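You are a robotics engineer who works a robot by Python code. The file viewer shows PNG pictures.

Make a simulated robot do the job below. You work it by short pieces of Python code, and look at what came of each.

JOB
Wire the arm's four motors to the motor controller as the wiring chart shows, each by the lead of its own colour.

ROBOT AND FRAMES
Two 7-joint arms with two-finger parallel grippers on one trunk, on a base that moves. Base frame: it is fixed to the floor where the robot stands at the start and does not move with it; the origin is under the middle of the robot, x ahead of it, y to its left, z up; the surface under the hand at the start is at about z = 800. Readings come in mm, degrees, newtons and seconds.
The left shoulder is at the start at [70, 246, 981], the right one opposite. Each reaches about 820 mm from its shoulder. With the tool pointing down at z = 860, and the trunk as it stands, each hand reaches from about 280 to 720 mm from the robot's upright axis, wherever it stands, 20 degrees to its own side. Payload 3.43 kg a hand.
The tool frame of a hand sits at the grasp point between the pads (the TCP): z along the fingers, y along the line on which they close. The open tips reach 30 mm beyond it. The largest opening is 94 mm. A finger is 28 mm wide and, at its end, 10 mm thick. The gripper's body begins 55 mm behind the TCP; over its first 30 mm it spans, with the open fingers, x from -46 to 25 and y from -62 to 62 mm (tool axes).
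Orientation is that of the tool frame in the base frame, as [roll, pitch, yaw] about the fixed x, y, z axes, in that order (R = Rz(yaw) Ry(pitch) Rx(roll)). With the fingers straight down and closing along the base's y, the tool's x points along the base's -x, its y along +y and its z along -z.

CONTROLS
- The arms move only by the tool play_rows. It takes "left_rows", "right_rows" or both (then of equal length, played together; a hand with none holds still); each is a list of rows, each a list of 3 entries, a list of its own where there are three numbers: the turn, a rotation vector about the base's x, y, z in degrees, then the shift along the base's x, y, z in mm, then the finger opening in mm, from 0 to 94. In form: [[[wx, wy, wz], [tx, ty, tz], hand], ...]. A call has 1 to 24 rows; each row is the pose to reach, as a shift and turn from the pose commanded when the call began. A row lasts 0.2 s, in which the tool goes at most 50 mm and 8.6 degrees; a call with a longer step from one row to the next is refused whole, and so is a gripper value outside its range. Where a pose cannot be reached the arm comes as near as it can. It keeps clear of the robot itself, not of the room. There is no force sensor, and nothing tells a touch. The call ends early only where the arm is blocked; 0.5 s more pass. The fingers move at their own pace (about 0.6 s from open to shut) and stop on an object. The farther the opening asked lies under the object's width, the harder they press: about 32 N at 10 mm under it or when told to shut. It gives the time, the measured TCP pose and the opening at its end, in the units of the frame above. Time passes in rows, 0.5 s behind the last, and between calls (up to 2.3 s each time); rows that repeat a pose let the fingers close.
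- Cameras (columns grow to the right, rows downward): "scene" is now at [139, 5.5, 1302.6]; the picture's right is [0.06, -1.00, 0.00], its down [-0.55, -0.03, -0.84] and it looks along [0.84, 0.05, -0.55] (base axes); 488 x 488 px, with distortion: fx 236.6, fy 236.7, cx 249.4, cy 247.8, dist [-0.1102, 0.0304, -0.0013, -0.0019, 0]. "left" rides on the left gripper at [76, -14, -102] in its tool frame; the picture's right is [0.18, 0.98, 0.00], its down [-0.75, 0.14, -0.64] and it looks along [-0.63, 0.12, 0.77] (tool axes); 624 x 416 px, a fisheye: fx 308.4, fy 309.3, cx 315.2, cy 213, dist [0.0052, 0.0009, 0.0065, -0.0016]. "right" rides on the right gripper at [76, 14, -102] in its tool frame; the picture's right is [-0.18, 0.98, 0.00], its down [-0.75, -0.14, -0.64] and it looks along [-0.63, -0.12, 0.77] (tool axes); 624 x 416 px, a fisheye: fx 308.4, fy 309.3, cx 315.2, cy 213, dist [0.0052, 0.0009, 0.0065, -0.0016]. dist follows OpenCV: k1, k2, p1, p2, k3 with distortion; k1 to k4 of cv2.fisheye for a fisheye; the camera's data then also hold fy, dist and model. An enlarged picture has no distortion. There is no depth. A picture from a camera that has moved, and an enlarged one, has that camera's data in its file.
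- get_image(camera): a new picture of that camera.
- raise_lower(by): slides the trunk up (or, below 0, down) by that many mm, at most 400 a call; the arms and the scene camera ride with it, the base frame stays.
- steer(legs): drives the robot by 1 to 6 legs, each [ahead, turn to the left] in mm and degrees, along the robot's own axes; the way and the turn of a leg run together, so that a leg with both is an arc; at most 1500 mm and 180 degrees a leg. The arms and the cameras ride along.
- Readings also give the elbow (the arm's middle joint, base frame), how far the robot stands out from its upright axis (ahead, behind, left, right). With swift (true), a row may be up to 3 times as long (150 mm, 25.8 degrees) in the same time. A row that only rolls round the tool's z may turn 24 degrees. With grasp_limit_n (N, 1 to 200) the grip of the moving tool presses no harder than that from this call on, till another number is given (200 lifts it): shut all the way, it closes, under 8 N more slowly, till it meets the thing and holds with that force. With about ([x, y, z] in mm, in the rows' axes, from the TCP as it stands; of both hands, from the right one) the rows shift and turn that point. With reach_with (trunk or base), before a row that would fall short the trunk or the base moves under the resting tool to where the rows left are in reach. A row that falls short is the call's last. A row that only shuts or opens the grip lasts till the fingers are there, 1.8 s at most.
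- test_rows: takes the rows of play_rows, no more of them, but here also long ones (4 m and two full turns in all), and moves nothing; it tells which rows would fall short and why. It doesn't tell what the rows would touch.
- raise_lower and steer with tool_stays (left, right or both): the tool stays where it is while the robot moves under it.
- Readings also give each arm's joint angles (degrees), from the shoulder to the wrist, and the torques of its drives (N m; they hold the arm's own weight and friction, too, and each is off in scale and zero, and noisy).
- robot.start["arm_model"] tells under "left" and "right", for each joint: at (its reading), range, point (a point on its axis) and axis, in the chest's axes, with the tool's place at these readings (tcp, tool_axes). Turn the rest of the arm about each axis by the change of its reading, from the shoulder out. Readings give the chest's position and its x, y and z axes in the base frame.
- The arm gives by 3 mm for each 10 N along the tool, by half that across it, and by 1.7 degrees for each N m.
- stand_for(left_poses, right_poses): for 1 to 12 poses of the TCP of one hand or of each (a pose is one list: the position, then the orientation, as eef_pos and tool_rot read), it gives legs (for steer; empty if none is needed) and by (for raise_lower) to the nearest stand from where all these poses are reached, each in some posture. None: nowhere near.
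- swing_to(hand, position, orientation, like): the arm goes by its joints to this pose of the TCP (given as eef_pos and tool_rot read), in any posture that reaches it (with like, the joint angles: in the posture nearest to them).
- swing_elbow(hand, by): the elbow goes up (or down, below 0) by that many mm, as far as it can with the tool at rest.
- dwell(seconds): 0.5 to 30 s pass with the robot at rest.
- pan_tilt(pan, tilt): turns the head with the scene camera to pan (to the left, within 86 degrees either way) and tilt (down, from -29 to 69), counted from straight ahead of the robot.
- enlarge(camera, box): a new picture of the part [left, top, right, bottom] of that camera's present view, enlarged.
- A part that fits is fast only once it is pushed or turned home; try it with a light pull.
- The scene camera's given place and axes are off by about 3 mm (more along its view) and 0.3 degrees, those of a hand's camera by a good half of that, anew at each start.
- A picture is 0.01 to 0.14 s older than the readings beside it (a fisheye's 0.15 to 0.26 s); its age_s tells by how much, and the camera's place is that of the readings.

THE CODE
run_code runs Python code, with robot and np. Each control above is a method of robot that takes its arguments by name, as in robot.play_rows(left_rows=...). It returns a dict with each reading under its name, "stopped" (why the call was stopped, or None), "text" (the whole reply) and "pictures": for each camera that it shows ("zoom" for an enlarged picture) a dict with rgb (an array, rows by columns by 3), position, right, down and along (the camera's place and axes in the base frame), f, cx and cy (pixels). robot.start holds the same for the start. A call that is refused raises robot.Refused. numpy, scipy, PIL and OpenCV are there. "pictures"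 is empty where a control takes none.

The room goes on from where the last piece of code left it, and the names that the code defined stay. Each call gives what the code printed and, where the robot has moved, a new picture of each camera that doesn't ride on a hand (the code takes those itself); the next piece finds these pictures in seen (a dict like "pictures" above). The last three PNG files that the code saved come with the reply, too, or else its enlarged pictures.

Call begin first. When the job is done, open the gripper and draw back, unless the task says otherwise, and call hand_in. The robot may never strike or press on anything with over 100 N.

Request:
begin()

```text
The code runs in /workdir/runs/start0.
time: 0.0
left_eef_pos: [477.3, 191.5, 1131.5]
left_tool_rot: [-179.9, 0.0, 180.0]
left_grip_width: 94.0
left_joint angles: [168.9, 3.7, 13.6, 74.3, 33.4, -117.6, 51.6]
left_joint torques: [11.38, 0.51, 0.66, -7.48, 0.0, 0.02, 0.02]
left_elbow: [153.8, 256.2, 1259.1]
right_eef_pos: [404.7, -126.0, 1114.0]
right_tool_rot: [-180.0, 0.0, -180.0]
right_grip_width: 94.1
right_joint angles: [152.3, 31.5, 66.2, 91.1, 94.9, 128.9, -172.1]
right_joint torques: [12.49, -0.68, 3.09, -8.07, -0.07, 0.11, 0.19]
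right_elbow: [201.4, -373.9, 1204.9]
trunk travel left (down, up): [-561.0, 279.0]
robot x, y, heading: [-1.9, -0.1, -0.1]
stands out: [538.0, 272.0, 317.0, 451.0]
chest position: [1.3, 0.0, 980.1]
chest axes: [[1.0, 0.0, -0.0001], [0.0, 1.0, 0.0], [0.0001, 0.0, 1.0]]
head pan, tilt: [3.5, 33.1]
at 0 s; pictures: scene
```

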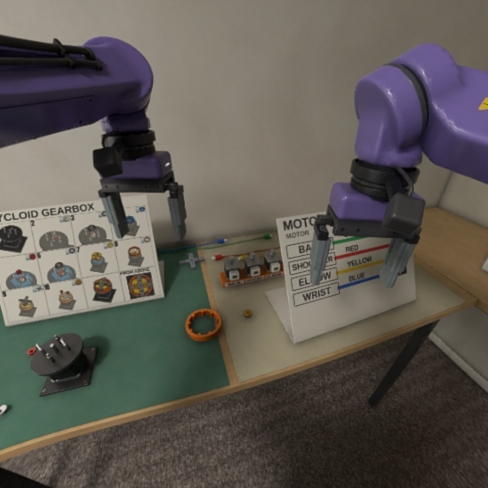

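```python
from PIL import Image
print(robot.start.keys())
print(robot.start['arm_model'])
r=robot.enlarge(camera='scene',box=[170,200,300,330])
Image.fromarray(r['pictures']['zoom']['rgb']).save('a.png')
print(r['text'])
r=robot.get_image(camera='left');Image.fromarray(r['pictures']['left']['rgb']).save('l.png')
print({k:v for k,v in r['pictures']['left'].items() if k!='rgb'})
r=robot.get_image(camera='right');Image.fromarray(r['pictures']['right']['rgb']).save('r.png')
```

```text
dict_keys(['stopped', 'text', 'time', 'left_eef_pos', 'left_tool_rot', 'left_grip_width', 'left_joint angles', 'left_joint torques', 'left_elbow', 'right_eef_pos', 'right_tool_rot', 'right_grip_width', 'right_joint angles', 'right_joint torques', 'right_elbow', 'trunk travel left (down, up)', 'robot x, y, heading', 'stands out', 'chest position', 'chest axes', 'head pan, tilt', 'pictures', 'arm_model'])
{'left': {'at': [168.87, 3.67, 13.56, 74.34, 33.45, -117.64, 51.64], 'range': [[-66.0, 170.0], [-23.0, 147.0], [-147.0, 147.0], [2.0, 144.0], [-164.0, 164.0], [-164.0, 164.0], [-172.0, 172.0]], 'point': [[69.9, 177.1, 0.1], [69.9, 246.3, 0.1], [86.6, 251.9, 85.1], [154.0, 257.9, 278.5], [256.0, 239.4, 318.3], [477.4, 192.0, 340.6], [477.4, 192.0, 285.6]], 'axis': [[0.0, -1.0, 0.0], [-0.9812, 0.0, 0.193], [-0.1926, -0.0641, -0.9792], [0.2181, 0.9701, -0.1064], [-0.9732, 0.208, -0.098], [-0.6791, -0.5373, 0.5001], [-0.0003, 0.0002, 1.0]], 'slides': [False, False, False, False, False, False, False], 'tcp': [477.4, 192.0, 150.6], 'tool_axes': [[-1.0, -0.0001, -0.0003], [-0.0001, 1.0, -0.0002], [0.0003, -0.0002, -1.0]]}, 'right': {'at': [152.3, 31.46, 66.23, 91.14, 94.88, 128.87, -172.09], 'range': [[-66.0, 170.0], [-23.0, 147.0], [-147.0, 147.0], [2.0, 144.0], [-164.0, 164.0], [-164.0, 164.0], [-172.0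, 172.0]], 'point': [[69.9, -177.1, 0.1], [69.9, -246.3, 0.1], [104.3, -291.6, 65.7], [201.9, -374.2, 225.8], [275.0, -304.6, 271.9], [404.9, -124.7, 322.0], [404.9, -124.7, 267.0]], 'axis': [[0.0, -1.0, 0.0], [0.8854, 0.0, -0.4648], [0.3965, -0.5219, 0.7553], [-0.7125, 0.3438, 0.6116], [0.5708, 0.7909, 0.2204], [-0.119, 0.8577, -0.5002], [0.0001, 0.0, -1.0]], 'slides': [False, False, False, False, False, False, False], 'tcp': [404.9, -124.7, 132.0], 'tool_axes': [[-1.0, 0.0001, -0.0001], [0.0001, 1.0, 0.0], [0.0001, 0.0, -1.0]]}}
3.67 times; it has an f, cx and cy of its own
{'position': array([ 401.2,  177.1, 1235.9]), 'right': array([-1.844e-01,  9.829e-01,  3.000e-04]), 'down': array([0.754 , 0.1412, 0.6415]), 'along': array([ 0.6304,  0.1185, -0.7671]), 'f': 308.4, 'cx': 315.2, 'cy': 213.0, 'fy': 309.3, 'dist': array([ 0.0052,  0.0009,  0.0065, -0.0016]), 'model': 'fisheye', 'age_s': 0.214}
at 0 s; pictures: a.png, l.png, r.png
```

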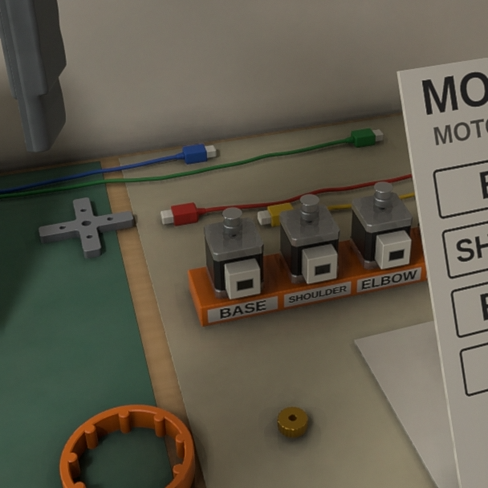

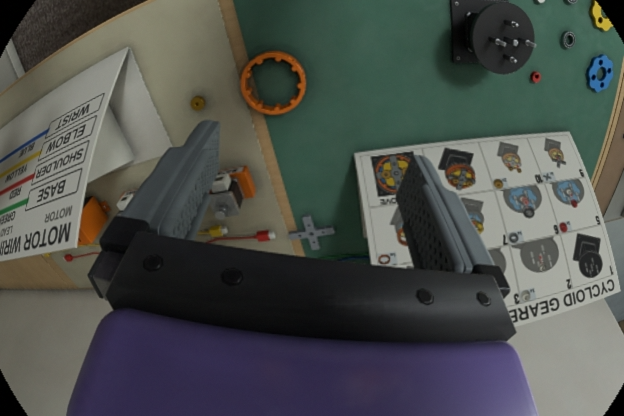

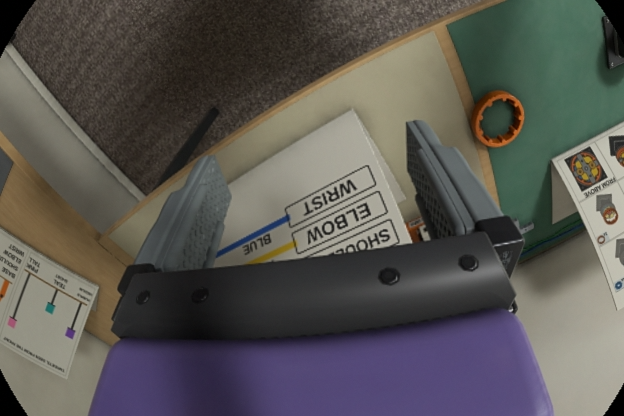

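```python
def save(p,name):
    Image.fromarray(p['rgb']).save(name)
def info(p): return {k:(np.round(v,4).tolist() if isinstance(v,np.ndarray) else v) for k,v in p.items() if k!='rgb'}
r=robot.enlarge(camera='scene',box=[265,200,425,360]); save(r['pictures']['zoom'],'a.png')
r=robot.pan_tilt(pan=-50,tilt=35); save(r['pictures']['scene'],'b.png');print(info(r['pictures']['scene']))
r=robot.pan_tilt(pan=55,tilt=35); save(r['pictures']['scene'],'c.png');print(r['text'])
```

```text
Traceback (most recent call last):
  File "code2", line 6, in <module>
    r=robot.pan_tilt(pan=-50,tilt=35); save(r['pictures']['scene'],'b.png');print(info(r['pictures']['scene']))
                                            ~~~~~~~~~~~~~^^^^^^^^^
KeyError: 'scene'
at 2 s; pictures: scene, a.png
```

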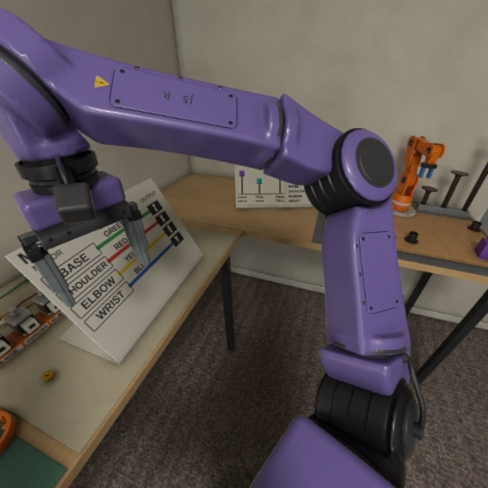

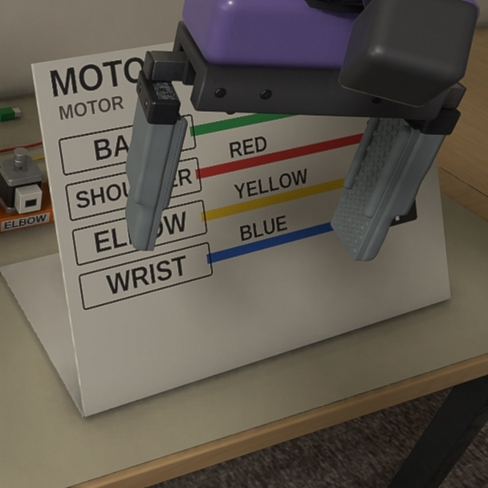

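```python
def img(cam,name=None):
    p=robot.get_image(camera=cam)['pictures'][cam]
    if name: save(p,name)
    return p
def zoom(cam,box,name=None):
    p=robot.enlarge(camera=cam,box=[int(b) for b in box])['pictures']['zoom']
    if name: save(p,name)
    return p
p=zoom('scene',[60,170,220,330],'a.png')
r=robot.pan_tilt(pan=55,tilt=35); p=img('scene','b.png');print(info(p));print(r['text'])
r=robot.pan_tilt(pan=20,tilt=35)
```

```text
{'position': [100.7, 72.0, 1299.6], 'right': [0.8184, -0.5747, -0.0001], 'down': [-0.3303, -0.4701, -0.8185], 'along': [0.4703, 0.6698, -0.5746], 'f': 236.6, 'cx': 249.4, 'cy': 247.8, 'fy': 236.7, 'dist': [-0.1102, 0.0304, -0.0013, -0.0019, 0.0], 'model': 'radial', 'age_s': 0.042}
time: 3.8
left_eef_pos: [477.3, 191.5, 1131.5]
left_tool_rot: [-179.9, 0.0, 180.0]
left_grip_width: 94.0
left_joint angles: [168.9, 3.7, 13.6, 74.3, 33.4, -117.6, 51.6]
left_joint torques: [11.21, 0.62, 1.29, -7.31, 0.04, -0.07, -0.03]
left_elbow: [153.8, 256.2, 1259.1]
right_eef_pos: [404.7, -126.0, 1114.0]
right_tool_rot: [-180.0, 0.0, -180.0]
right_grip_width: 94.1
right_joint angles: [152.3, 31.5, 66.2, 91.1, 94.9, 128.9, -172.1]
right_joint torques: [12.34, -0.72, 2.7, -7.65, -0.09, 0.13, 0.23]
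right_elbow: [201.4, -373.9, 1204.9]
trunk travel left (down, up): [-561.0, 279.0]
robot x, y, heading: [-1.9, -0.1, -0.1]
stands out: [538.0, 272.0, 317.0, 451.0]
chest position: [1.3, 0.0, 980.1]
chest axes: [[1.0, 0.0, -0.0001], [0.0, 1.0, 0.0], [0.0001, 0.0, 1.0]]
head pan, tilt: [54.9, 35.1]
at 5 s; pictures: scene, a.png, b.png
```

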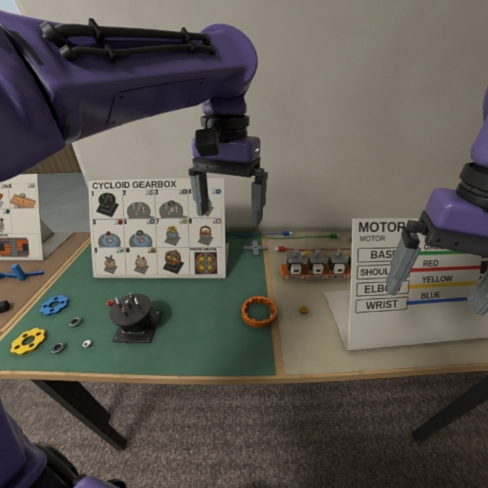

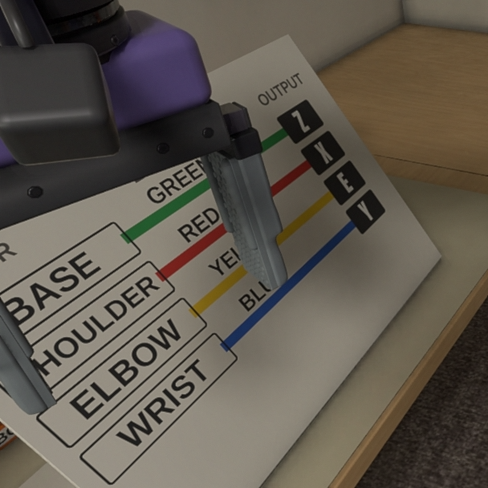

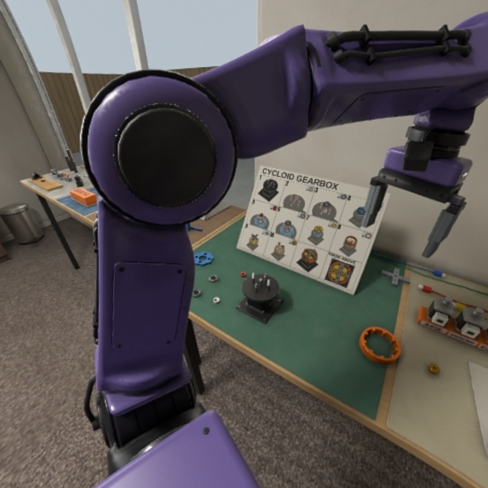

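```python
import cv2
from scipy.spatial.transform import Rotation as Rot
def ray(p,uv):
    uv=np.array(uv,float).reshape(-1,1,2)
    K=np.array([[p['f'],0,p['cx']],[0,p.get('fy',p['f']),p['cy']],[0,0,1]])
    m=p.get('model')
    if m=='fisheye': n=cv2.fisheye.undistortPoints(uv,K,np.array(p['dist'],float))
    elif m=='radial': n=cv2.undistortPointsIter(uv,K,np.array(p['dist'],float),None,None,(3,100,1e-9))
    else: n=cv2.undistortPoints(uv,K,None)
    n=n.reshape(-1,2)
    d=n[:,:1]*p['right']+n[:,1:]*p['down']+p['along']
    d/=np.linalg.norm(d,axis=1,keepdims=True)
    return d if len(d)>1 else d[0]
def onz(p,uv,z):
    d=ray(p,uv); 
    return p['position']+d*((z-p['position'][2])/d[...,2:3])
def proj(p,X):
    X=np.array(X,float).reshape(-1,3)-p['position']
    c=np.stack([X@p['right'],X@p['down'],X@p['along']],1)
    K=np.array([[p['f'],0,p['cx']],[0,p.get('fy',p['f']),p['cy']],[0,0,1]])
    m=p.get('model')
    if m=='fisheye': uv,_=cv2.fisheye.projectPoints(c.reshape(-1,1,3),np.zeros(3),np.zeros(3),K,np.array(p['dist'],float))
    elif m=='radial': uv,_=cv2.projectPoints(c,np.zeros(3),np.zeros(3),K,np.array(p['dist'],float))
    else: uv,_=cv2.projectPoints(c,np.zeros(3),np.zeros(3),K,None)
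    uv=uv.reshape(-1,2)
    return uv if len(uv)>1 else uv[0]
def tri(obs):
    A=np.zeros((3,3));b=np.zeros(3)
    for p,uv in obs:
        d=ray(p,uv);M=np.eye(3)-np.outer(d,d);A+=M;b+=M@p['position']
    X=np.linalg.solve(A,b)
    res=[np.linalg.norm(np.cross(ray(p,uv),X-p['position'])) for p,uv in obs]
    return X,np.round(res,2)
np.set_printoptions(precision=2,suppress=True,linewidth=150)
s0=img('scene')
for uv in [(20,375),(275,378),(487,365),(260,313),(265,232),(305,310),(349,349),(290,277)]:
    print(uv,onz(s0,uv,800))
r=robot.raise_lower(by=250);print(r['text'])
r=robot.pan_tilt(pan=5,tilt=45)
```

```text
(20, 375) [171.99 578.56 800.  ]
(275, 378) [372.38  59.44 800.  ]
(487, 365) [ 547.33 -400.12  800.  ]
(260, 313) [527.99 143.5  800.  ]
(265, 232) [928.36 251.54 800.  ]
(305, 310) [577.96  31.63 800.  ]
(349, 349) [493.34 -87.77 800.  ]
(290, 277) [695.22  98.57 800.  ]
time: 8.9
left_eef_pos: [478.0, 192.0, 1381.2]
left_tool_rot: [-179.9, 0.0, 180.0]
left_grip_width: 94.0
left_joint angles: [168.8, 3.5, 13.5, 73.8, 33.9, -118.2, 51.9]
left_joint torques: [11.29, 0.92, 0.91, -7.21, 0.1, -0.08, 0.0]
left_elbow: [153.9, 255.0, 1507.6]
right_eef_pos: [405.4, -125.5, 1361.2]
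right_tool_rot: [-180.0, 0.0, -180.0]
right_grip_width: 94.1
right_joint angles: [152.4, 31.3, 66.1, 90.8, 94.9, 129.1, -172.4]
right_joint torques: [13.45, -1.42, 2.82, -8.27, -0.09, 0.24, 0.16]
right_elbow: [201.9, -373.1, 1457.7]
trunk travel left (down, up): [-811.0, 29.0]
robot x, y, heading: [-1.9, -0.1, -0.1]
stands out: [538.0, 272.0, 316.0, 451.0]
chest position: [0.2, -0.4, 1229.7]
chest axes: [[1.0, 0.0, -0.0004], [0.0, 1.0, 0.0001], [0.0004, -0.0001, 1.0]]
head pan, tilt: [20.0, 35.1]
at 10 s; pictures: scene
```

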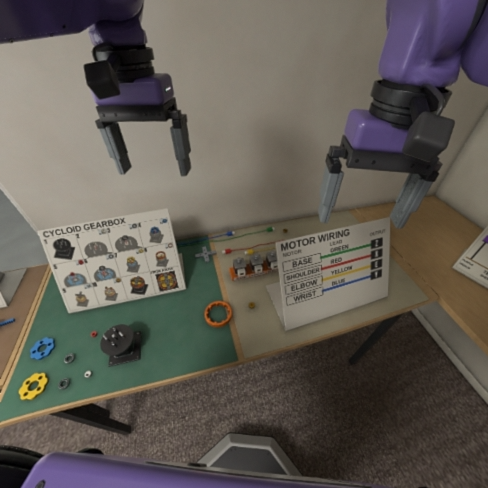

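```python
p=zoom('scene',[160,190,320,350],'a.png')
pl=img('left','l.png');pr=img('right','r.png')
```

```text
at 10 s; pictures: a.png, l.png, r.png
```

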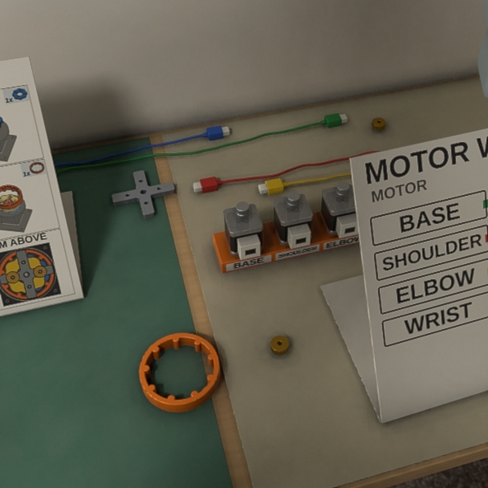

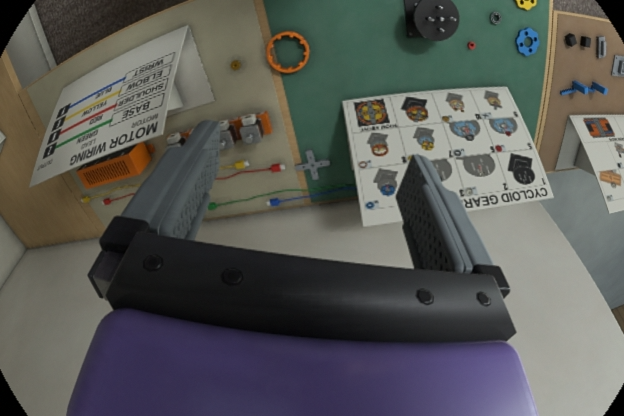

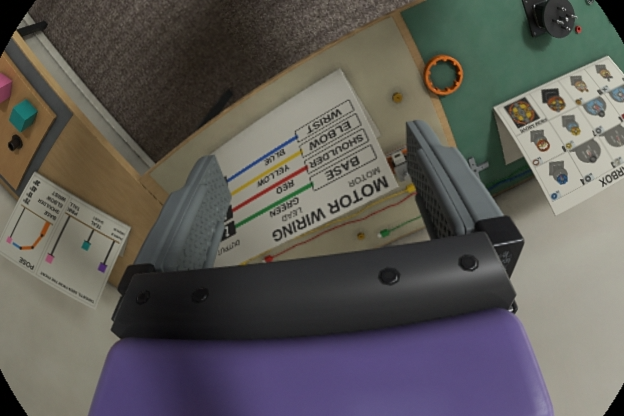

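```python
s1=img('scene')
pz=zoom('left',[60,90,300,250],'a.png')
for nm,uv,z in [('ctrl',(115,167),850),('chart top L',(162,136),1000),('chart top R',(30,186),1000),('red far',(107,201),805),('yel far',(86,199),805)]:
    print(nm,onz(pl,uv,z))
print(tri([(pl,(163,135)),(s1,(276,242)),(pr,(398,190))]))
print(tri([(pl,(289,52)),(s1,(218,314)),(pr,(444,74))]))
print(tri([(pl,(236,65)),(s1,(252,305)),(pr,(397,97))]))
print(tri([(pl,(190,26)),(s1,(286,331)),(pr,(340,69))]))
print(tri([(pl,(30,186)),(s1,(392,217))]))
print(tri([(pl,(342,101)),(s1,(187,289)),(pr,(492,108))]))
print(tri([(pl,(363,225)),(s1,(167,208)),(pr,(558,214))]))
```

```text
ctrl [ 863.23 -295.97  850.  ]
chart top L [ 670.22  -61.29 1000.  ]
chart top R [ 847.5  -502.12 1000.  ]
red far [1035.56 -395.73  805.  ]
yel far [1042.41 -489.25  805.  ]
(array([ 635.63,  -28.77, 1060.09]), array([1.22, 2.5 , 2.29]))
(array([529.55, 146.56, 802.61]), array([2.62, 3.42, 1.9 ]))
(array([575.31,  32.95, 801.71]), array([1.69, 3.57, 2.69]))
(array([495.  , -86.62, 786.73]), array([1.55, 2.32, 0.81]))
(array([ 799.79, -429.15, 1053.68]), array([1.4, 1.4]))
(array([625.54, 283.97, 795.4 ]), array([1.33, 3.15, 1.87]))
(array([ 749.35,  332.98, 1074.55]), array([2.77, 4.34, 3.2 ]))
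at 10 s; pictures: a.png
```

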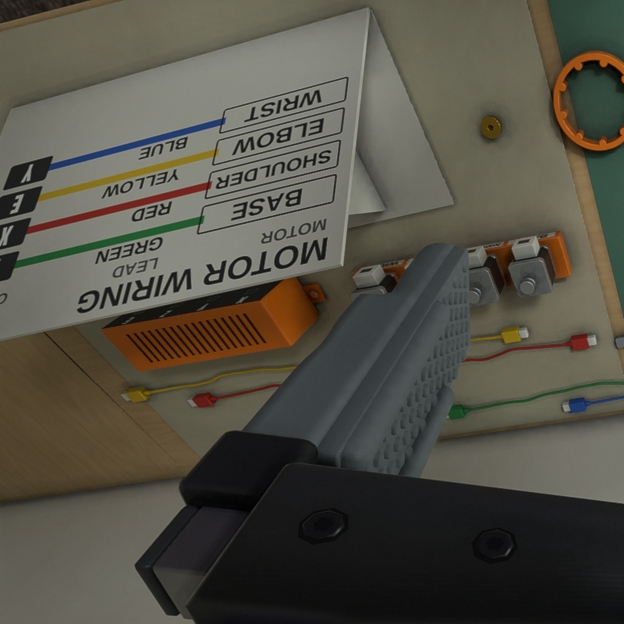

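```python
r=robot.steer(legs=[[0,21]]);print(r['text'])
r=robot.pan_tilt(pan=0,tilt=69)
s2=img('scene','a.png');print(info(s2))
r=robot.pan_tilt(pan=-10,tilt=48)
```

```text
time: 12.1
left_eef_pos: [376.6, 354.0, 1381.2]
left_tool_rot: [-179.9, -0.1, -158.8]
left_grip_width: 94.0
left_joint angles: [168.7, 3.5, 13.4, 73.8, 33.9, -118.2, 51.8]
left_joint torques: [11.73, 1.02, 1.07, -7.22, 0.05, -0.05, -0.01]
left_elbow: [52.2, 296.6, 1508.1]
right_eef_pos: [422.4, 31.5, 1363.5]
right_tool_rot: [179.9, -0.1, -158.8]
right_grip_width: 94.1
right_joint angles: [152.5, 31.3, 66.1, 90.7, 94.9, 129.3, -172.5]
right_joint torques: [12.55, -1.04, 2.98, -8.13, -0.1, 0.19, 0.19]
right_elbow: [322.6, -274.4, 1454.0]
trunk travel left (down, up): [-809.0, 31.0]
robot x, y, heading: [0.9, -0.1, 21.0]
stands out: [538.0, 272.0, 317.0, 449.0]
chest position: [-1.0, 0.2, 1229.3]
chest axes: [[0.9322, 0.362, -0.0001], [-0.362, 0.9322, -0.0007], [-0.0001, 0.0007, 1.0]]
head pan, tilt: [5.0, 44.9]
{'position': [98.9, 38.5, 1503.7], 'right': [0.3605, -0.9328, 0.0001], 'down': [-0.8695, -0.3361, -0.362], 'along': [0.3377, 0.1304, -0.9322], 'f': 236.6, 'cx': 249.4, 'cy': 247.8, 'fy': 236.7, 'dist': [-0.1102, 0.0304, -0.0013, -0.0019, 0.0], 'model': 'radial', 'age_s': 0.029}
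at 15 s; pictures: scene, a.png
```

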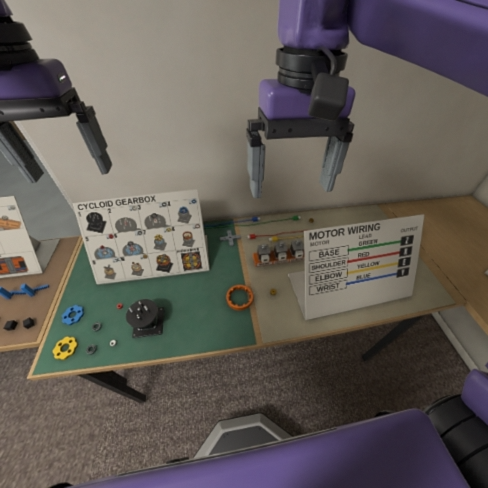

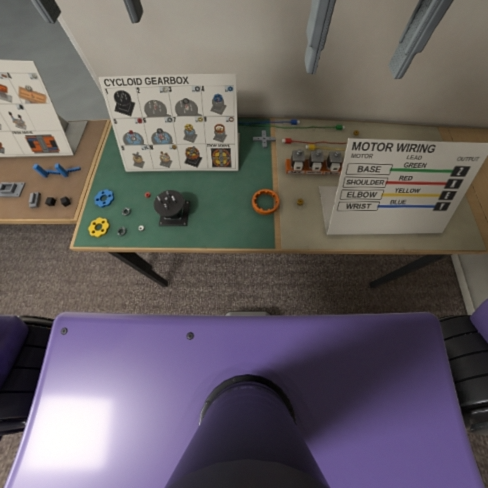

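```python
s3=img('scene')
ZT=790
a=onz(s2,(72,249),ZT);b=onz(s2,(480,252),ZT);print(a,b,np.degrees(np.arctan2(b[0]-a[0],a[1]-b[1])))
TH=np.radians(21.2)
RT=Rot.from_euler('z',TH).as_matrix()
def W(x): return np.array(x,float)@RT.T
def T(x): return np.array(x,float)@RT
for nm,uv,z in [('edge L',(72,249),ZT),('edge R',(480,252),ZT),('leg R foot',(372,286),0),('leg L foot',(165,285),0),('leg R top',(440,256),600),('back edge',(300,121),ZT),('blue',(293,122),ZT+5),('green',(340,127),ZT+5),('red',(288,141),ZT+5),('yellow',(310,146),ZT+5),('base',(298,168),ZT+25),('chartBL',(327,234),ZT),('chartBR',(440,233),ZT),('chart plate back',(319,187),ZT),('cross',(264,138),ZT),('skirt',(455,258),0),('skirt',(473,310),0)]:
    print(nm,T(onz(s2,uv,z)))
print(T(onz(s3,(245,415),250)),T(onz(s3,(245,415),300)))
print(T(tri([(s2,(250,311)),(s3,(245,415))])[0]))
```

```text
[134.78 700.28 790.  ] [ 635.56 -629.04  790.  ] 20.64220737691068
edge L [378.9  604.15 790.  ]
edge R [ 365.07 -816.3   790.  ]
leg R foot [ 416.86 -814.12    0.  ]
leg L foot [430.27 549.45   0.  ]
leg R top [ 416.87 -828.6   600.  ]
back edge [ 963.54 -217.9   790.  ]
blue [ 950.48 -185.79  795.  ]
green [ 928.75 -385.42  795.  ]
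red [ 840.48 -156.2   795.  ]
yellow [ 815.78 -242.82  795.  ]
base [ 686.68 -178.98  815.  ]
chartBL [ 432.51 -260.99  790.  ]
chartBR [ 438.21 -681.62  790.  ]
chart plate back [ 621.66 -255.85  790.  ]
cross [860.75 -60.54 790.  ]
skirt [  606.75 -1496.15     0.  ]
skirt [  235.59 -1512.64    -0.  ]
[245.12 -15.04 250.  ] [240.53 -14.98 300.  ]
[276.16  -9.91 -81.33]
at 15 s; pictures: none, as the robot has not moved
```

```python
ST={}
def upd(r):
    global ST
    ST={**ST,**{k:v for k,v in r.items() if k not in('pictures','text')}}
    if r.get('stopped'): print('STOPPED:',r['stopped'])
    return r
def pose(h):
    p=T(ST[h+'_eef_pos']); R=RT.T@Rot.from_euler('xyz',ST[h+'_tool_rot'],degrees=True).as_matrix()
    return p,R
def basepose():
    x,y,hd=ST['robot x, y, heading']; p=T([x,y,0]); return p[0],p[1],hd-np.degrees(TH)
def show():
    for h in('left','right'):
        p,R=pose(h); print(h,p,'x',R[:,0],'z',R[:,2],'grip',ST[h+'_grip_width'],'q',ST[h+'_joint angles'],'elbow',T(ST[h+'_elbow']))
    print('base',np.round(basepose(),1),'chest z',ST['chest position'][2],'t',ST['time'])
r=upd(robot.steer(legs=[[0,-70],[350,0],[0,70]]));show()
r=upd(robot.pan_tilt(pan=0,tilt=52))
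```

```text
left [ 595.1  -152.85 1381.5 ] x [-1.    0.02  0.  ] z [-0. -0. -1.] grip 94.0 q [168.7, 3.6, 13.4, 73.9, 33.8, -118.0, 51.7] elbow [ 269.56  -78.49 1505.3 ]
right [ 515.45 -467.43 1362.2 ] x [-1.    0.02  0.  ] z [-0. -0. -1.] grip 94.1 q [152.4, 31.3, 66.3, 90.9, 94.8, 129.2, -172.4] elbow [ 305.78 -712.93 1454.  ]
base [ 113.5 -334.6   -1. ] chest z 1228.8 t 23.2
at 24 s; pictures: scene
```

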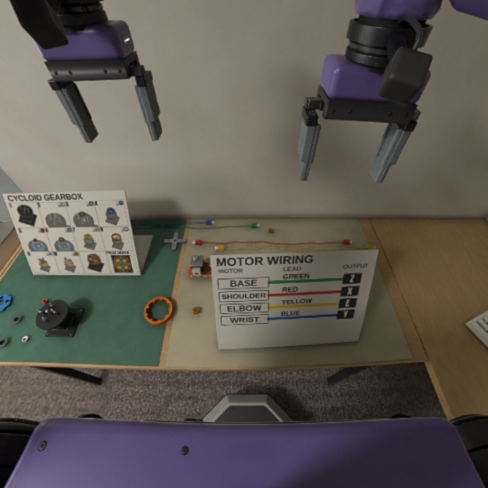

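```python
from scipy.spatial.transform import Slerp
R0=np.array([[-1,0,0],[0,1,0],[0,0,-1.]])  # fingers down, camera toward robot (table frame)
def RR(yaw=0,tilt=0,roll=0):
    # tilt>0: fingertips lean toward -toolx (i.e. away from the camera side); roll about heading axis
    return Rot.from_euler('z',yaw,degrees=True).as_matrix()@Rot.from_euler('x',roll,degrees=True).as_matrix()@Rot.from_euler('y',-tilt,degrees=True).as_matrix()@R0
GR={'left':94.,'right':94.}
def mkrows(h,wps,step=30,rstep=6,grip=None,start=None):
    p0,Ra=pose(h) if start is None else start
    rows=[];pc,Rc=p0,Ra
    g=GR[h] if grip is None else grip
    for (p,R) in wps:
        p=np.array(p,float); R=Rc if R is None else R
        rv=Rot.from_matrix(R@Rc.T).as_rotvec()
        n=max(1,int(np.ceil(max(np.linalg.norm(p-pc)/step,np.degrees(np.linalg.norm(rv))/rstep))))
        for i in range(1,n+1):
            s=i/n
            rows.append((pc+(p-pc)*s,Rot.from_rotvec(rv*s).as_matrix()@Rc))
        pc,Rc=p,R
    return rows
def rel(rows,p0,Ra,g):
    return [[W(np.degrees(Rot.from_matrix(R@Ra.T).as_rotvec())).tolist(),W(p-p0).tolist(),float(g)] for p,R in rows]
def path(h,wps,step=30,rstep=6,grip=None,hold=0,**kw):
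    if grip is not None: GR[h]=grip
    p0,Ra=pose(h)
    rows=mkrows(h,wps,step,rstep); rows+= [rows[-1]]*hold
    while rows:
        ch,rows=rows[:24],rows[24:]
        r=upd(robot.play_rows(**{h+'_rows':rel(ch,p0,Ra,GR[h])},**kw))
        if r['stopped']: print(r['text']); return False
        p0,Ra=ch[-1]
    return True
def move(h,p,R=None,**kw): return path(h,[(p,R)],**kw)
def test(h,wps):
    p0,Ra=pose(h)
    rows=[(np.array(p,float),R) for p,R in wps]
    return robot.test_rows(**{h+'_rows':rel(rows,p0,Ra,GR[h])})['text']
def grip(h,g,n=1,**kw):
    GR[h]=g
    r=upd(robot.play_rows(**{h+'_rows':[[[0,0,0],[0,0,0],float(g)]]*n},**kw)); return ST[h+'_grip_width']
def tp(p):
    q=dict(p)
    for k in('position','right','down','along'): q[k]=T(p[k])
    return q
def img(cam,name=None):
    p=robot.get_image(camera=cam)['pictures'][cam]
    if name: save(p,name)
    return tp(p)
def zoom(cam,box,name=None):
    p=robot.enlarge(camera=cam,box=[int(b) for b in box])['pictures']['zoom']
    if name: save(p,name)
    return tp(p)
print(test('left',[([700,-150,1150],RR(0,-20))]))
print(test('right',[([740,-520,1200],RR(0,-30))]))
```

```text
every row is in reach
right hand would fall short: row 1 (row 1: joint 7 at its end (1 is at the shoulder); short by 270.0 mm and 29.0 degrees; no clear posture reaches the last pose from here; it does with the base 100.0 mm ahead and 0.0 to the left; with reach_with the robot looks for a place from which the rows are in reach)
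at 24 s; pictures: scene
```

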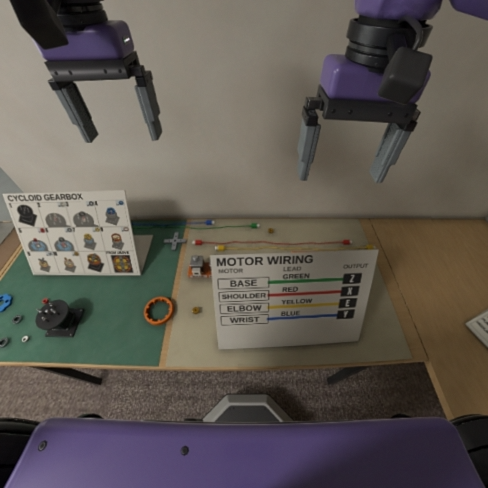

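```python
AM=robot.start['arm_model']
def chest():
    return T(ST['chest position']), RT.T@np.array(ST['chest axes']).T
def fk(h,q,ch=None):
    m=AM[h]; R=np.eye(3); t=np.zeros(3); pts=[];axs=[]
    for i in range(7):
        a=np.array(m['axis'][i]);a=a/np.linalg.norm(a);P=np.array(m['point'][i])
        pts.append(R@P+t);axs.append(R@a)
        Ri=Rot.from_rotvec(a*np.radians(q[i]-m['at'][i])).as_matrix()
        t=R@(P-Ri@P)+t; R=R@Ri
    p=R@np.array(m['tcp'])+t; Rt=R@np.array(m['tool_axes']).T
    cp,cR=chest() if ch is None else ch
    return cR@p+cp,cR@Rt,np.array(pts)@cR.T+cp,np.array(axs)@cR.T
for h in('left','right'):
    p,R,pts,_=fk(h,ST[h+'_joint angles']);print(p,pose(h)[0],pts)
move('left',[700,-150,1150],RR(0,-20));show()
pl=img('left','l.png')
```

```text
[ 594.53 -152.24 1380.51] [ 595.4  -152.64 1381.4 ] [[ 185.99 -159.11 1228.91]
 [ 187.48  -89.92 1228.92]
 [ 204.55  -84.81 1313.87]
 [ 272.67  -80.47 1507.06]
 [ 374.14 -100.84 1547.29]
 [ 594.54 -152.28 1570.51]
 [ 594.53 -152.27 1515.51]]
[ 514.18 -467.69 1362.77] [ 515.58 -467.38 1362.2 ] [[ 178.34 -513.22 1228.88]
 [ 176.84 -582.4  1228.87]
 [ 210.21 -628.23 1294.63]
 [ 305.82 -712.4  1455.11]
 [ 380.3  -644.61 1501.69]
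 [ 514.08 -467.86 1552.77]
 [ 514.11 -467.81 1497.77]]
left [ 698.46 -149.07 1146.4 ] x [-0.94  0.    0.34] z [-0.34 -0.   -0.94] grip 94.0 q [127.2, 0.6, 10.8, 52.5, 33.4, -116.9, 48.4] elbow [ 437.45  -97.49 1379.3 ]
right [ 515.48 -467.34 1362.3 ] x [-1.    0.02  0.  ] z [-0. -0. -1.] grip 94.1 q [152.4, 31.3, 66.3, 90.8, 94.8, 129.2, -172.4] elbow [ 305.78 -712.93 1454.  ]
base [ 113.5 -334.6   -1. ] chest z 1228.8 t 27.0
at 27 s; pictures: scene, l.png
```

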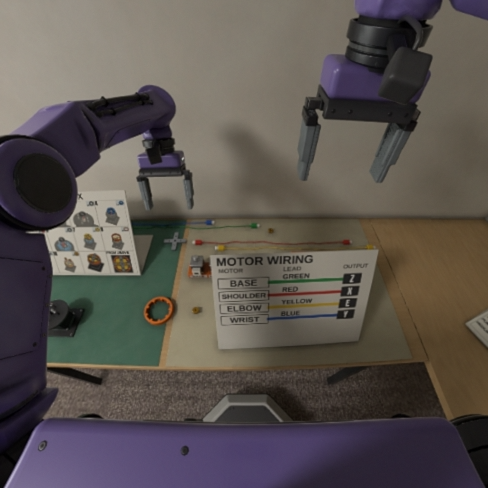

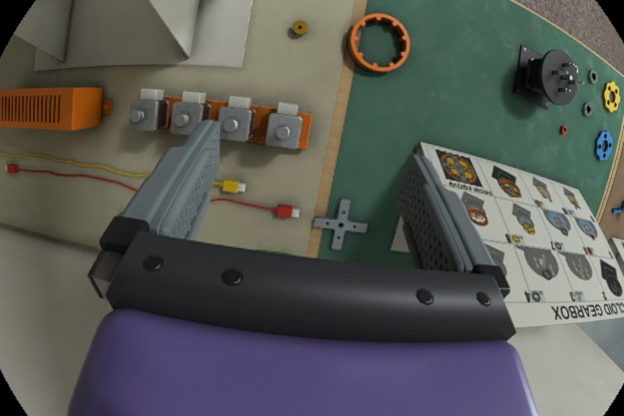

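```python
pl_a=pl
for nm,uv,z in [('plate back L',(242,66),ZT),('plate back R',(35,70),ZT),('m1',(283,131),845),('m2',(231,124),845),('m3',(184,120),845),('m4',(139,117),845),('sock1',(288,108),825),('ctrl top FL',(74,88),860),('ctrl top BL',(71,130),860),('ctrl bot FL',(103,88),ZT),('yellow',(231,186),795),('red',(285,211),795),('gch BL',(419,142),ZT),('gch plate',(390,251),ZT)]:
    print(nm,onz(pl,uv,z))
Rl=RR(-75,35)
print(test('left',[([620,-130,1000],Rl)]))
```

```text
plate back L [ 614.89 -255.32  790.  ]
plate back R [ 626.32 -685.18  790.  ]
m1 [ 701.51 -175.25  845.  ]
m2 [ 701.54 -248.32  845.  ]
m3 [ 703.08 -318.06  845.  ]
m4 [ 704.21 -392.01  845.  ]
sock1 [ 669.58 -173.99  825.  ]
ctrl top FL [ 663.07 -511.53  860.  ]
ctrl top BL [ 728.82 -514.34  860.  ]
ctrl bot FL [ 663.29 -501.75  790.  ]
yellow [ 805.09 -247.49  795.  ]
red [ 834.26 -154.69  795.  ]
gch BL [683.38  43.91 790.  ]
gch plate [883.96  43.13 790.  ]
every row is in reach
at 27 s; pictures: scene
```

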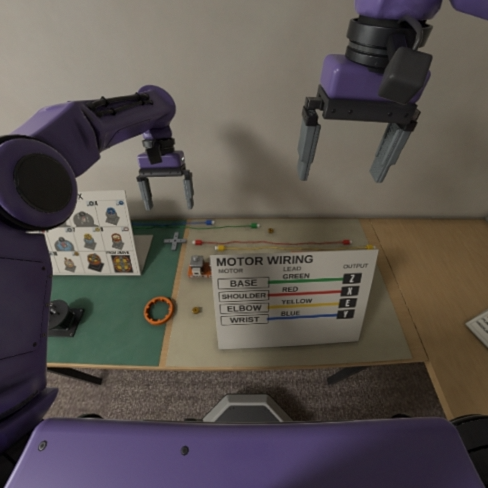

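```python
path('left',[([620,-100,1080],RR(-40,10)),([620,-130,1000],Rl)]);show()
pl=img('left','l.png')
```

```text
left [ 621.05 -130.74 1002.3 ] x [-0.21  0.79 -0.57] z [ 0.15 -0.55 -0.82] grip 94.0 q [132.6, 50.8, 24.3, 108.2, -21.8, -38.3, -56.9] elbow [ 347.89  123.45 1340.6 ]
right [ 515.48 -467.34 1362.3 ] x [-1.    0.02  0.  ] z [-0. -0. -1.] grip 94.1 q [152.4, 31.3, 66.3, 90.8, 94.8, 129.2, -172.4] elbow [ 305.78 -712.93 1454.  ]
base [ 113.5 -334.6   -1. ] chest z 1228.8 t 31.1
at 31 s; pictures: scene, l.png
```

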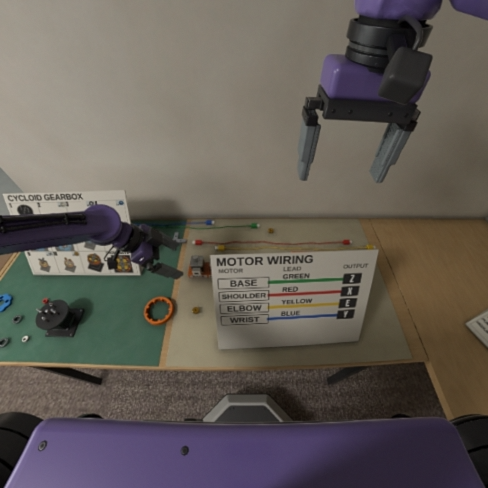

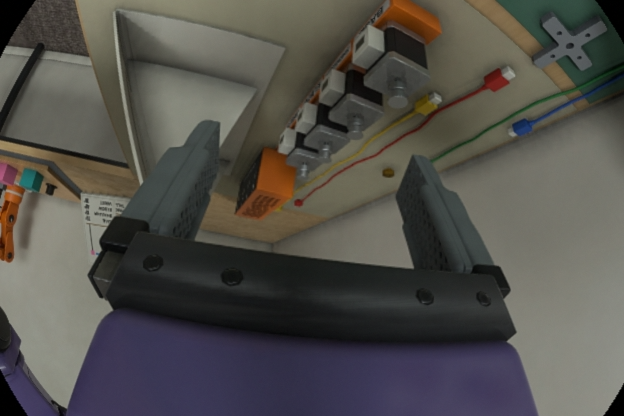

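```python
pl_b=pl
def rsave(p,name): Image.fromarray(p['rgb'][::-1,::-1]).save(name)
za=zoom('left',[210,120,320,230]);rsave(za,'a.png')
zb=zoom('left',[300,0,450,150]);rsave(zb,'b.png')
zc=zoom('left',[410,40,540,170]);rsave(zc,'c.png')
print(za['rgb'].shape)
```

```text
(624, 624, 3)
at 31 s; pictures: a.png, b.png, c.png
```

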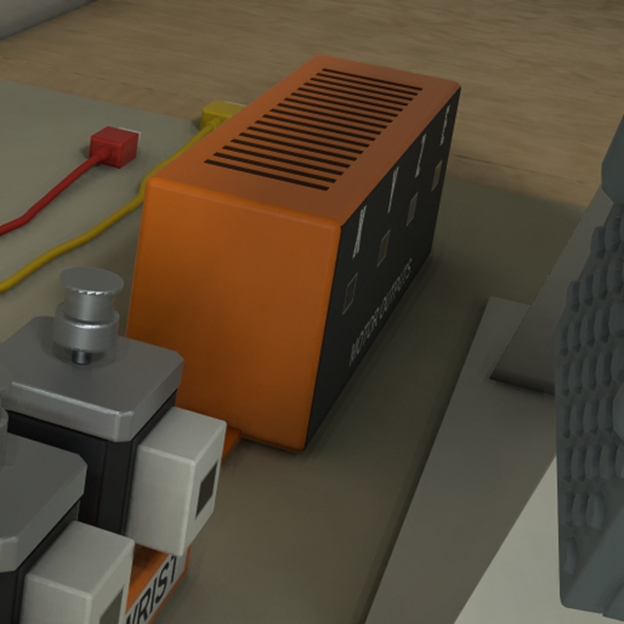

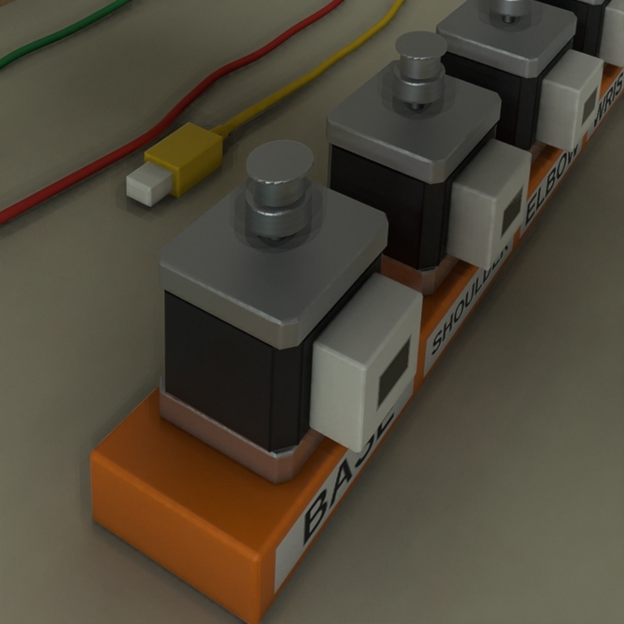

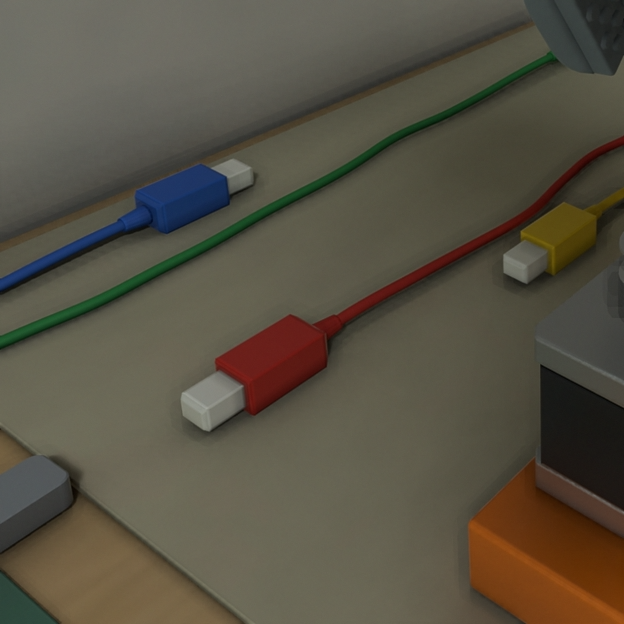

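```python
def flip(p):
    q=dict(p);H,Wd=p['rgb'].shape[:2]
    q['rgb']=np.ascontiguousarray(p['rgb'][::-1,::-1]);q['right']=-p['right'];q['down']=-p['down'];q['cx']=Wd-1-p['cx'];q['cy']=H-1-p['cy'];return q
za,zb,zc=flip(za),flip(zb),flip(zc)
print(info(za))
def zat(cam,X,half=52,name=None,fl=True,base=None):
    p=img(cam) if base is None else base
    H,Wd=p['rgb'].shape[:2]
    x,y=proj(p,X); x=min(max(x,half),Wd-half);y=min(max(y,half),H-half)
    z=zoom(cam,[round(x-half),round(y-half),round(x-half)+2*half,round(y-half)+2*half])
    if fl and cam!='scene': z=flip(z)
    if name: save(z,name)
    return z
move('left',[560,-150,930],RR(-50,40));show()
pl=img('left','l.png');pl_c=pl
za2=zat('left',[663,-580,835],55,'a.png');zb2=zat('left',[680,-230,830],80,'b.png')
```

```text
{'position': [574.5859, -17.1446, 1044.7], 'right': [-0.9095, -0.4018, 0.106], 'down': [-0.2025, 0.2062, -0.9573], 'along': [0.3628, -0.8922, -0.269], 'f': 1631.6, 'cx': 25.399999999999977, 'cy': 94.29999999999995, 'age_s': 0.219}
left [ 559.66 -150.47  931.  ] x [-0.49  0.58 -0.65] z [ 0.41 -0.5  -0.76] grip 94.0 q [132.1, 42.7, 8.9, 127.4, -32.3, 12.0, -53.3] elbow [ 372.62   98.73 1352.5 ]
right [ 515.78 -467.13 1362.2 ] x [-1.    0.02  0.  ] z [-0. -0. -1.] grip 94.1 q [152.4, 31.3, 66.3, 90.8, 94.8, 129.2, -172.4] elbow [ 305.78 -712.93 1454.  ]
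base [ 113.5 -334.6   -1. ] chest z 1230.2 t 32.6
at 33 s; pictures: scene, l.png, a.png, b.png
```

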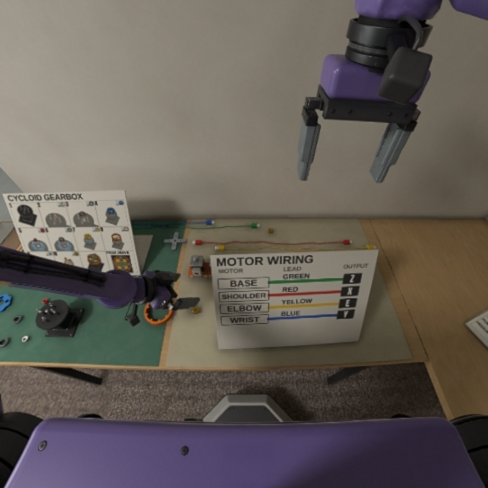

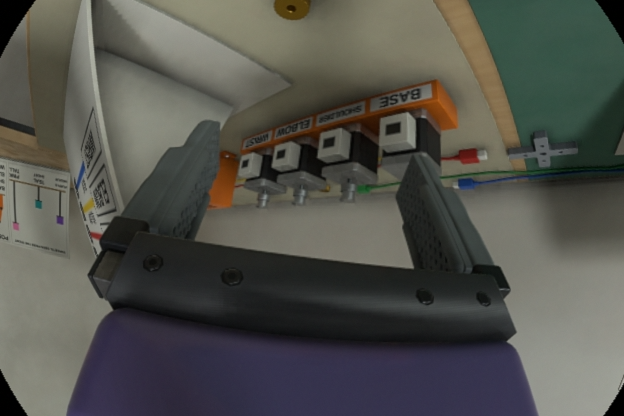

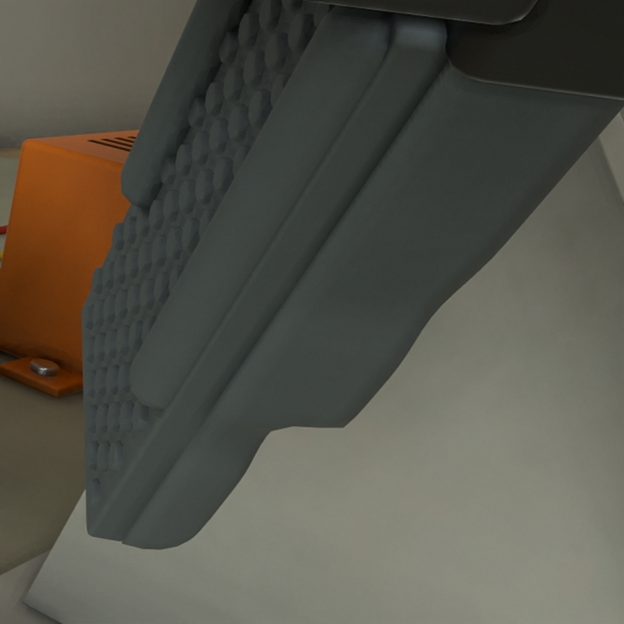

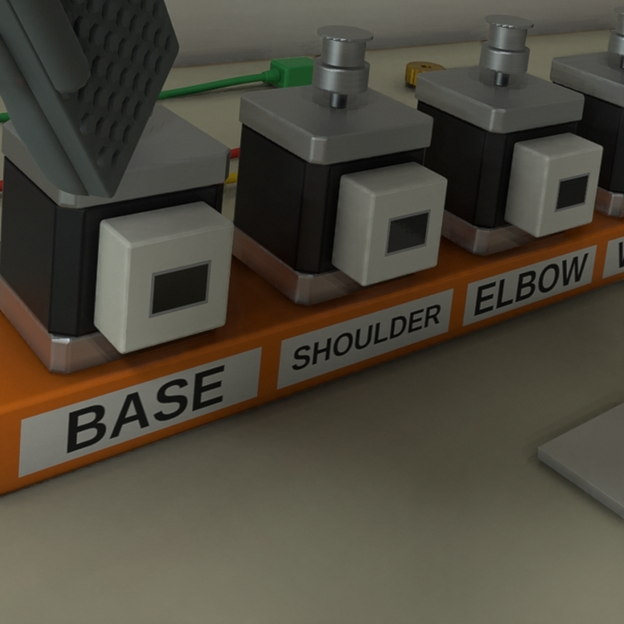

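```python
for nm,a,b in [('base',(394,373),(180,288)),('sh',(511,210),(408,233)),('el',(589,107),(572,192)),('TL',(364,363),(128,240)),('TR',(421,293),(233,222)),('BL',(360,450),(123,352)),
  ('hole TL',(380,374),(151,274)),('hole TR',(411,335),(210,261)),('hole BL',(378,410),(150,317)),('hole BR',(408,371),(208,302)),('pulley2',(421,43),(345,33))]:
    print(nm,*tri([(zb,a),(zb2,b)]))
print('plate corner',tri([(pl_a,(242,66)),(pl_b,(286,47)),(pl_c,(292,84))]))
print('gusset corner',tri([(pl_a,(189,59)),(pl_b,(256,88)),(pl_c,(233,107))]))
print('rail corner',tri([(zb,(258,622)),(pl_c,(437,80))]))
print('pulley',tri([(pl_a,(299,28)),(pl_c,(292,8))]))
print('red',tri([(pl_a,(285,211)),(pl_b,(496,80)),(pl_c,(468,156))]))
print('ctrl TL front',tri([(za,(342,223)),(pl_a,(74,88))]))
print('ctrl TL back',tri([(za,(148,180)),(pl_a,(71,130)),(za2,(24,140))]))
```

```text
base [ 660.85 -173.29  848.74] [0.45 0.45]
sh [ 661.18 -239.85  848.62] [0.59 0.59]
el [ 659.62 -303.42  849.86] [0.34 0.34]
TL [ 662.14 -160.93  862.4 ] [0.69 0.69]
TR [ 661.96 -186.09  861.59] [0.42 0.42]
BL [ 661.92 -161.46  836.1 ] [0.66 0.66]
hole TL [ 661.19 -166.62  853.89] [0.99 0.99]
hole TR [ 660.91 -180.44  853.73] [0.57 0.57]
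hole BL [ 660.87 -166.69  843.55] [0.65 0.65]
hole BR [ 660.49 -180.16  843.51] [0.07 0.07]
pulley2 [ 697.09 -239.27  894.95] [0.79 0.79]
plate corner (array([ 616.75, -252.21,  804.87]), array([0.49, 0.29, 0.25]))
gusset corner (array([ 609.47, -337.77,  804.64]), array([2.7 , 2.97, 0.39]))
rail corner (array([ 671.9 , -138.62,  803.66]), array([0.7, 0.7]))
pulley (array([ 548.01, -179.47,  811.66]), array([0.87, 0.87]))
red (array([ 828.97, -155.63,  807.72]), array([0.95, 1.14, 0.35]))
ctrl TL front (array([ 661.3 , -493.04,  882.6 ]), array([1.73, 1.73]))
ctrl TL back (array([ 724.85, -494.46,  882.19]), array([1.68, 0.71, 1.54]))
at 33 s; pictures: none, as the robot has not moved
```

```python
from scipy.optimize import least_squares
def ik(h,p,R,q0,ch=None,w=0.002):
    rg=np.array(AM[h]['range']);q0=np.clip(np.array(q0,float),rg[:,0]+1,rg[:,1]-1)
    def f(q):
        pp,Rr,_,_=fk(h,q,ch)
        return np.r_[(pp-p),np.degrees(Rot.from_matrix(Rr@R.T).as_rotvec())*3,w*(q-q0)]
    s=least_squares(f,q0,bounds=(rg[:,0],rg[:,1]),max_nfev=60)
    return s.x,np.linalg.norm(s.fun[:6])
rng=np.random.default_rng(0)
def iks(h,p,R,ch=None,n=15):
    rg=np.array(AM[h]['range']);out=[]
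    for i in range(n):
        q,e=ik(h,np.array(p,float),R,rng.uniform(rg[:,0],rg[:,1]),ch)
        if e<1: out.append((q,fk(h,q,ch)[2][3]))
    return out
import time;t=time.time()
for q,e in sorted(iks('right',[620,-560,1150],RR(0,0),n=25),key=lambda a:-a[1][2]): print(np.round(q),e)
print(time.time()-t)
```

```text
[157.  -4.   2.  98. 164.  70. 161.] [ 317.21 -564.08 1484.92]
[157.  -4.   2.  98. 164.  70. 161.] [ 317.21 -564.08 1484.92]
[156.   7.  10.  98. 148.  71. 172.] [ 320.53 -614.77 1481.49]
[ 147.   29.   31.   98.  115.   82. -172.] [ 336.36 -711.37 1436.63]
[145.  32.  35.  98. -22. -85.  59.] [ 340.16 -725.38 1424.  ]
[139.  38.  44.  98. -27. -92.  66.] [ 347.51 -747.15 1398.63]
[137.  39.  46.  98. -28. -94.  68.] [ 349.53 -752.14 1391.45]
[ 133.   42.   52.   98.   90.   98. -168.] [ 354.   -761.73 1375.37]
[133.  42.  53.  98. -31. -98.  72.] [ 354.8  -763.3  1372.41]
[ 131.   43.   56.   98.   87.  100. -168.] [ 356.62 -766.57 1365.75]
[ -61.  132. -109.   98.  -35. -111.   82.] [ 367.14 -780.41 1325.95]
[ 115.   48.   77.   98.  -36. -114.   84.] [ 370.4  -782.94 1313.31]
[ 114.   48.   77.   98.  -36. -114.   85.] [ 370.78 -783.19 1311.82]
[ 111.   49.   81.   98.   65.  117. -172.] [ 373.17 -784.45 1302.45]
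[ 111.   49.   81.   98.   65.  117. -172.] [ 373.17 -784.45 1302.45]
[ 108.   49.   85.   98.  -37. -120.   88.] [ 375.45 -785.26 1293.38]
[  85.   47.  113.   98.  -35. -143.  105.] [ 392.12 -777.92 1224.68]
[  81.   45.  119.   98.  -33. -149.  110.] [ 395.4  -773.34 1210.55]
[ 76.  43. 126.  98.  11. 161. 157.] [ 399.95 -764.82 1190.52]
8.13502025604248
at 33 s; pictures: none, as the robot has not moved
```

```python
def eul(R): return Rot.from_matrix(RT@R).as_euler('xyz',degrees=True).tolist()
def swing(h,p,R,like=None):
    kw={} if like is None else {'like':[float(x) for x in like]}
    return upd(robot.swing_to(hand=h,position=W(p).tolist(),orientation=eul(R),**kw))
path('left',[([570,-100,1000],RR(-45,30)),([600,-80,1150],RR(0,0))])
q,e=ik('right',np.array([620,-540,1280.]),RR(0,-10),[160,10,12,80,-10,-100,40]);print(q,e)
r=swing('right',[620,-540,1280.],RR(0,-10),q);show()
pr=img('right','r.png')
```

```text
[ 153.62   10.24   21.53   74.51   22.43 -114.5    54.17] 0.0001231026816834508
left [ 598.93  -79.36 1149.3 ] x [-1.  0. -0.] z [ 0. -0. -1.] grip 94.0 q [162.6, 1.0, -2.5, 105.6, 18.0, -66.7, 16.8] elbow [ 301.63  -87.61 1497.9 ]
right [ 620.91 -541.48 1279.1 ] x [-0.99  0.    0.17] z [-0.17  0.   -0.99] grip 94.1 q [153.3, 11.3, 22.9, 74.6, 21.2, -114.8, 55.2] elbow [ 329.7  -629.96 1471.7 ]
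base [ 113.5 -334.6   -1. ] chest z 1230.5 t 41.6
at 42 s; pictures: scene, r.png
```

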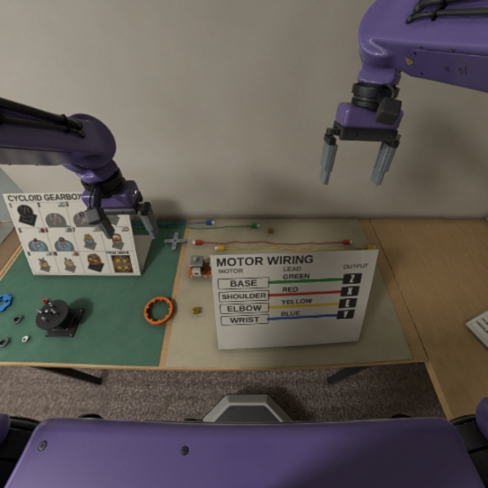

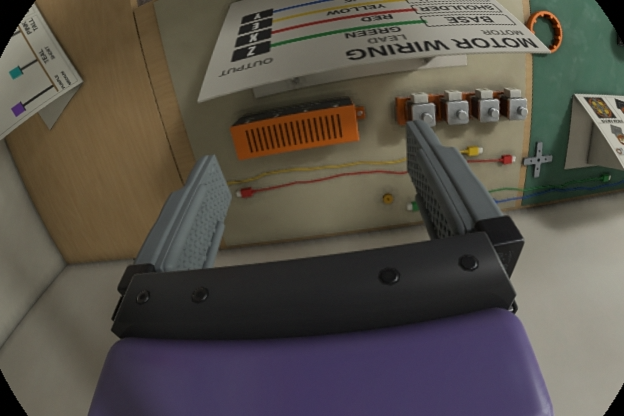

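```python
pr_a=pr
z1=flip(zoom('right',[185,0,405,220]));save(z1,'a.png')
z2=flip(zoom('right',[480,100,624,244]));save(z2,'b.png')
s4=img('scene'); z3=zoom('scene',[190,200,400,410],'c.png')
```

```text
at 42 s; pictures: a.png, b.png, c.png
```

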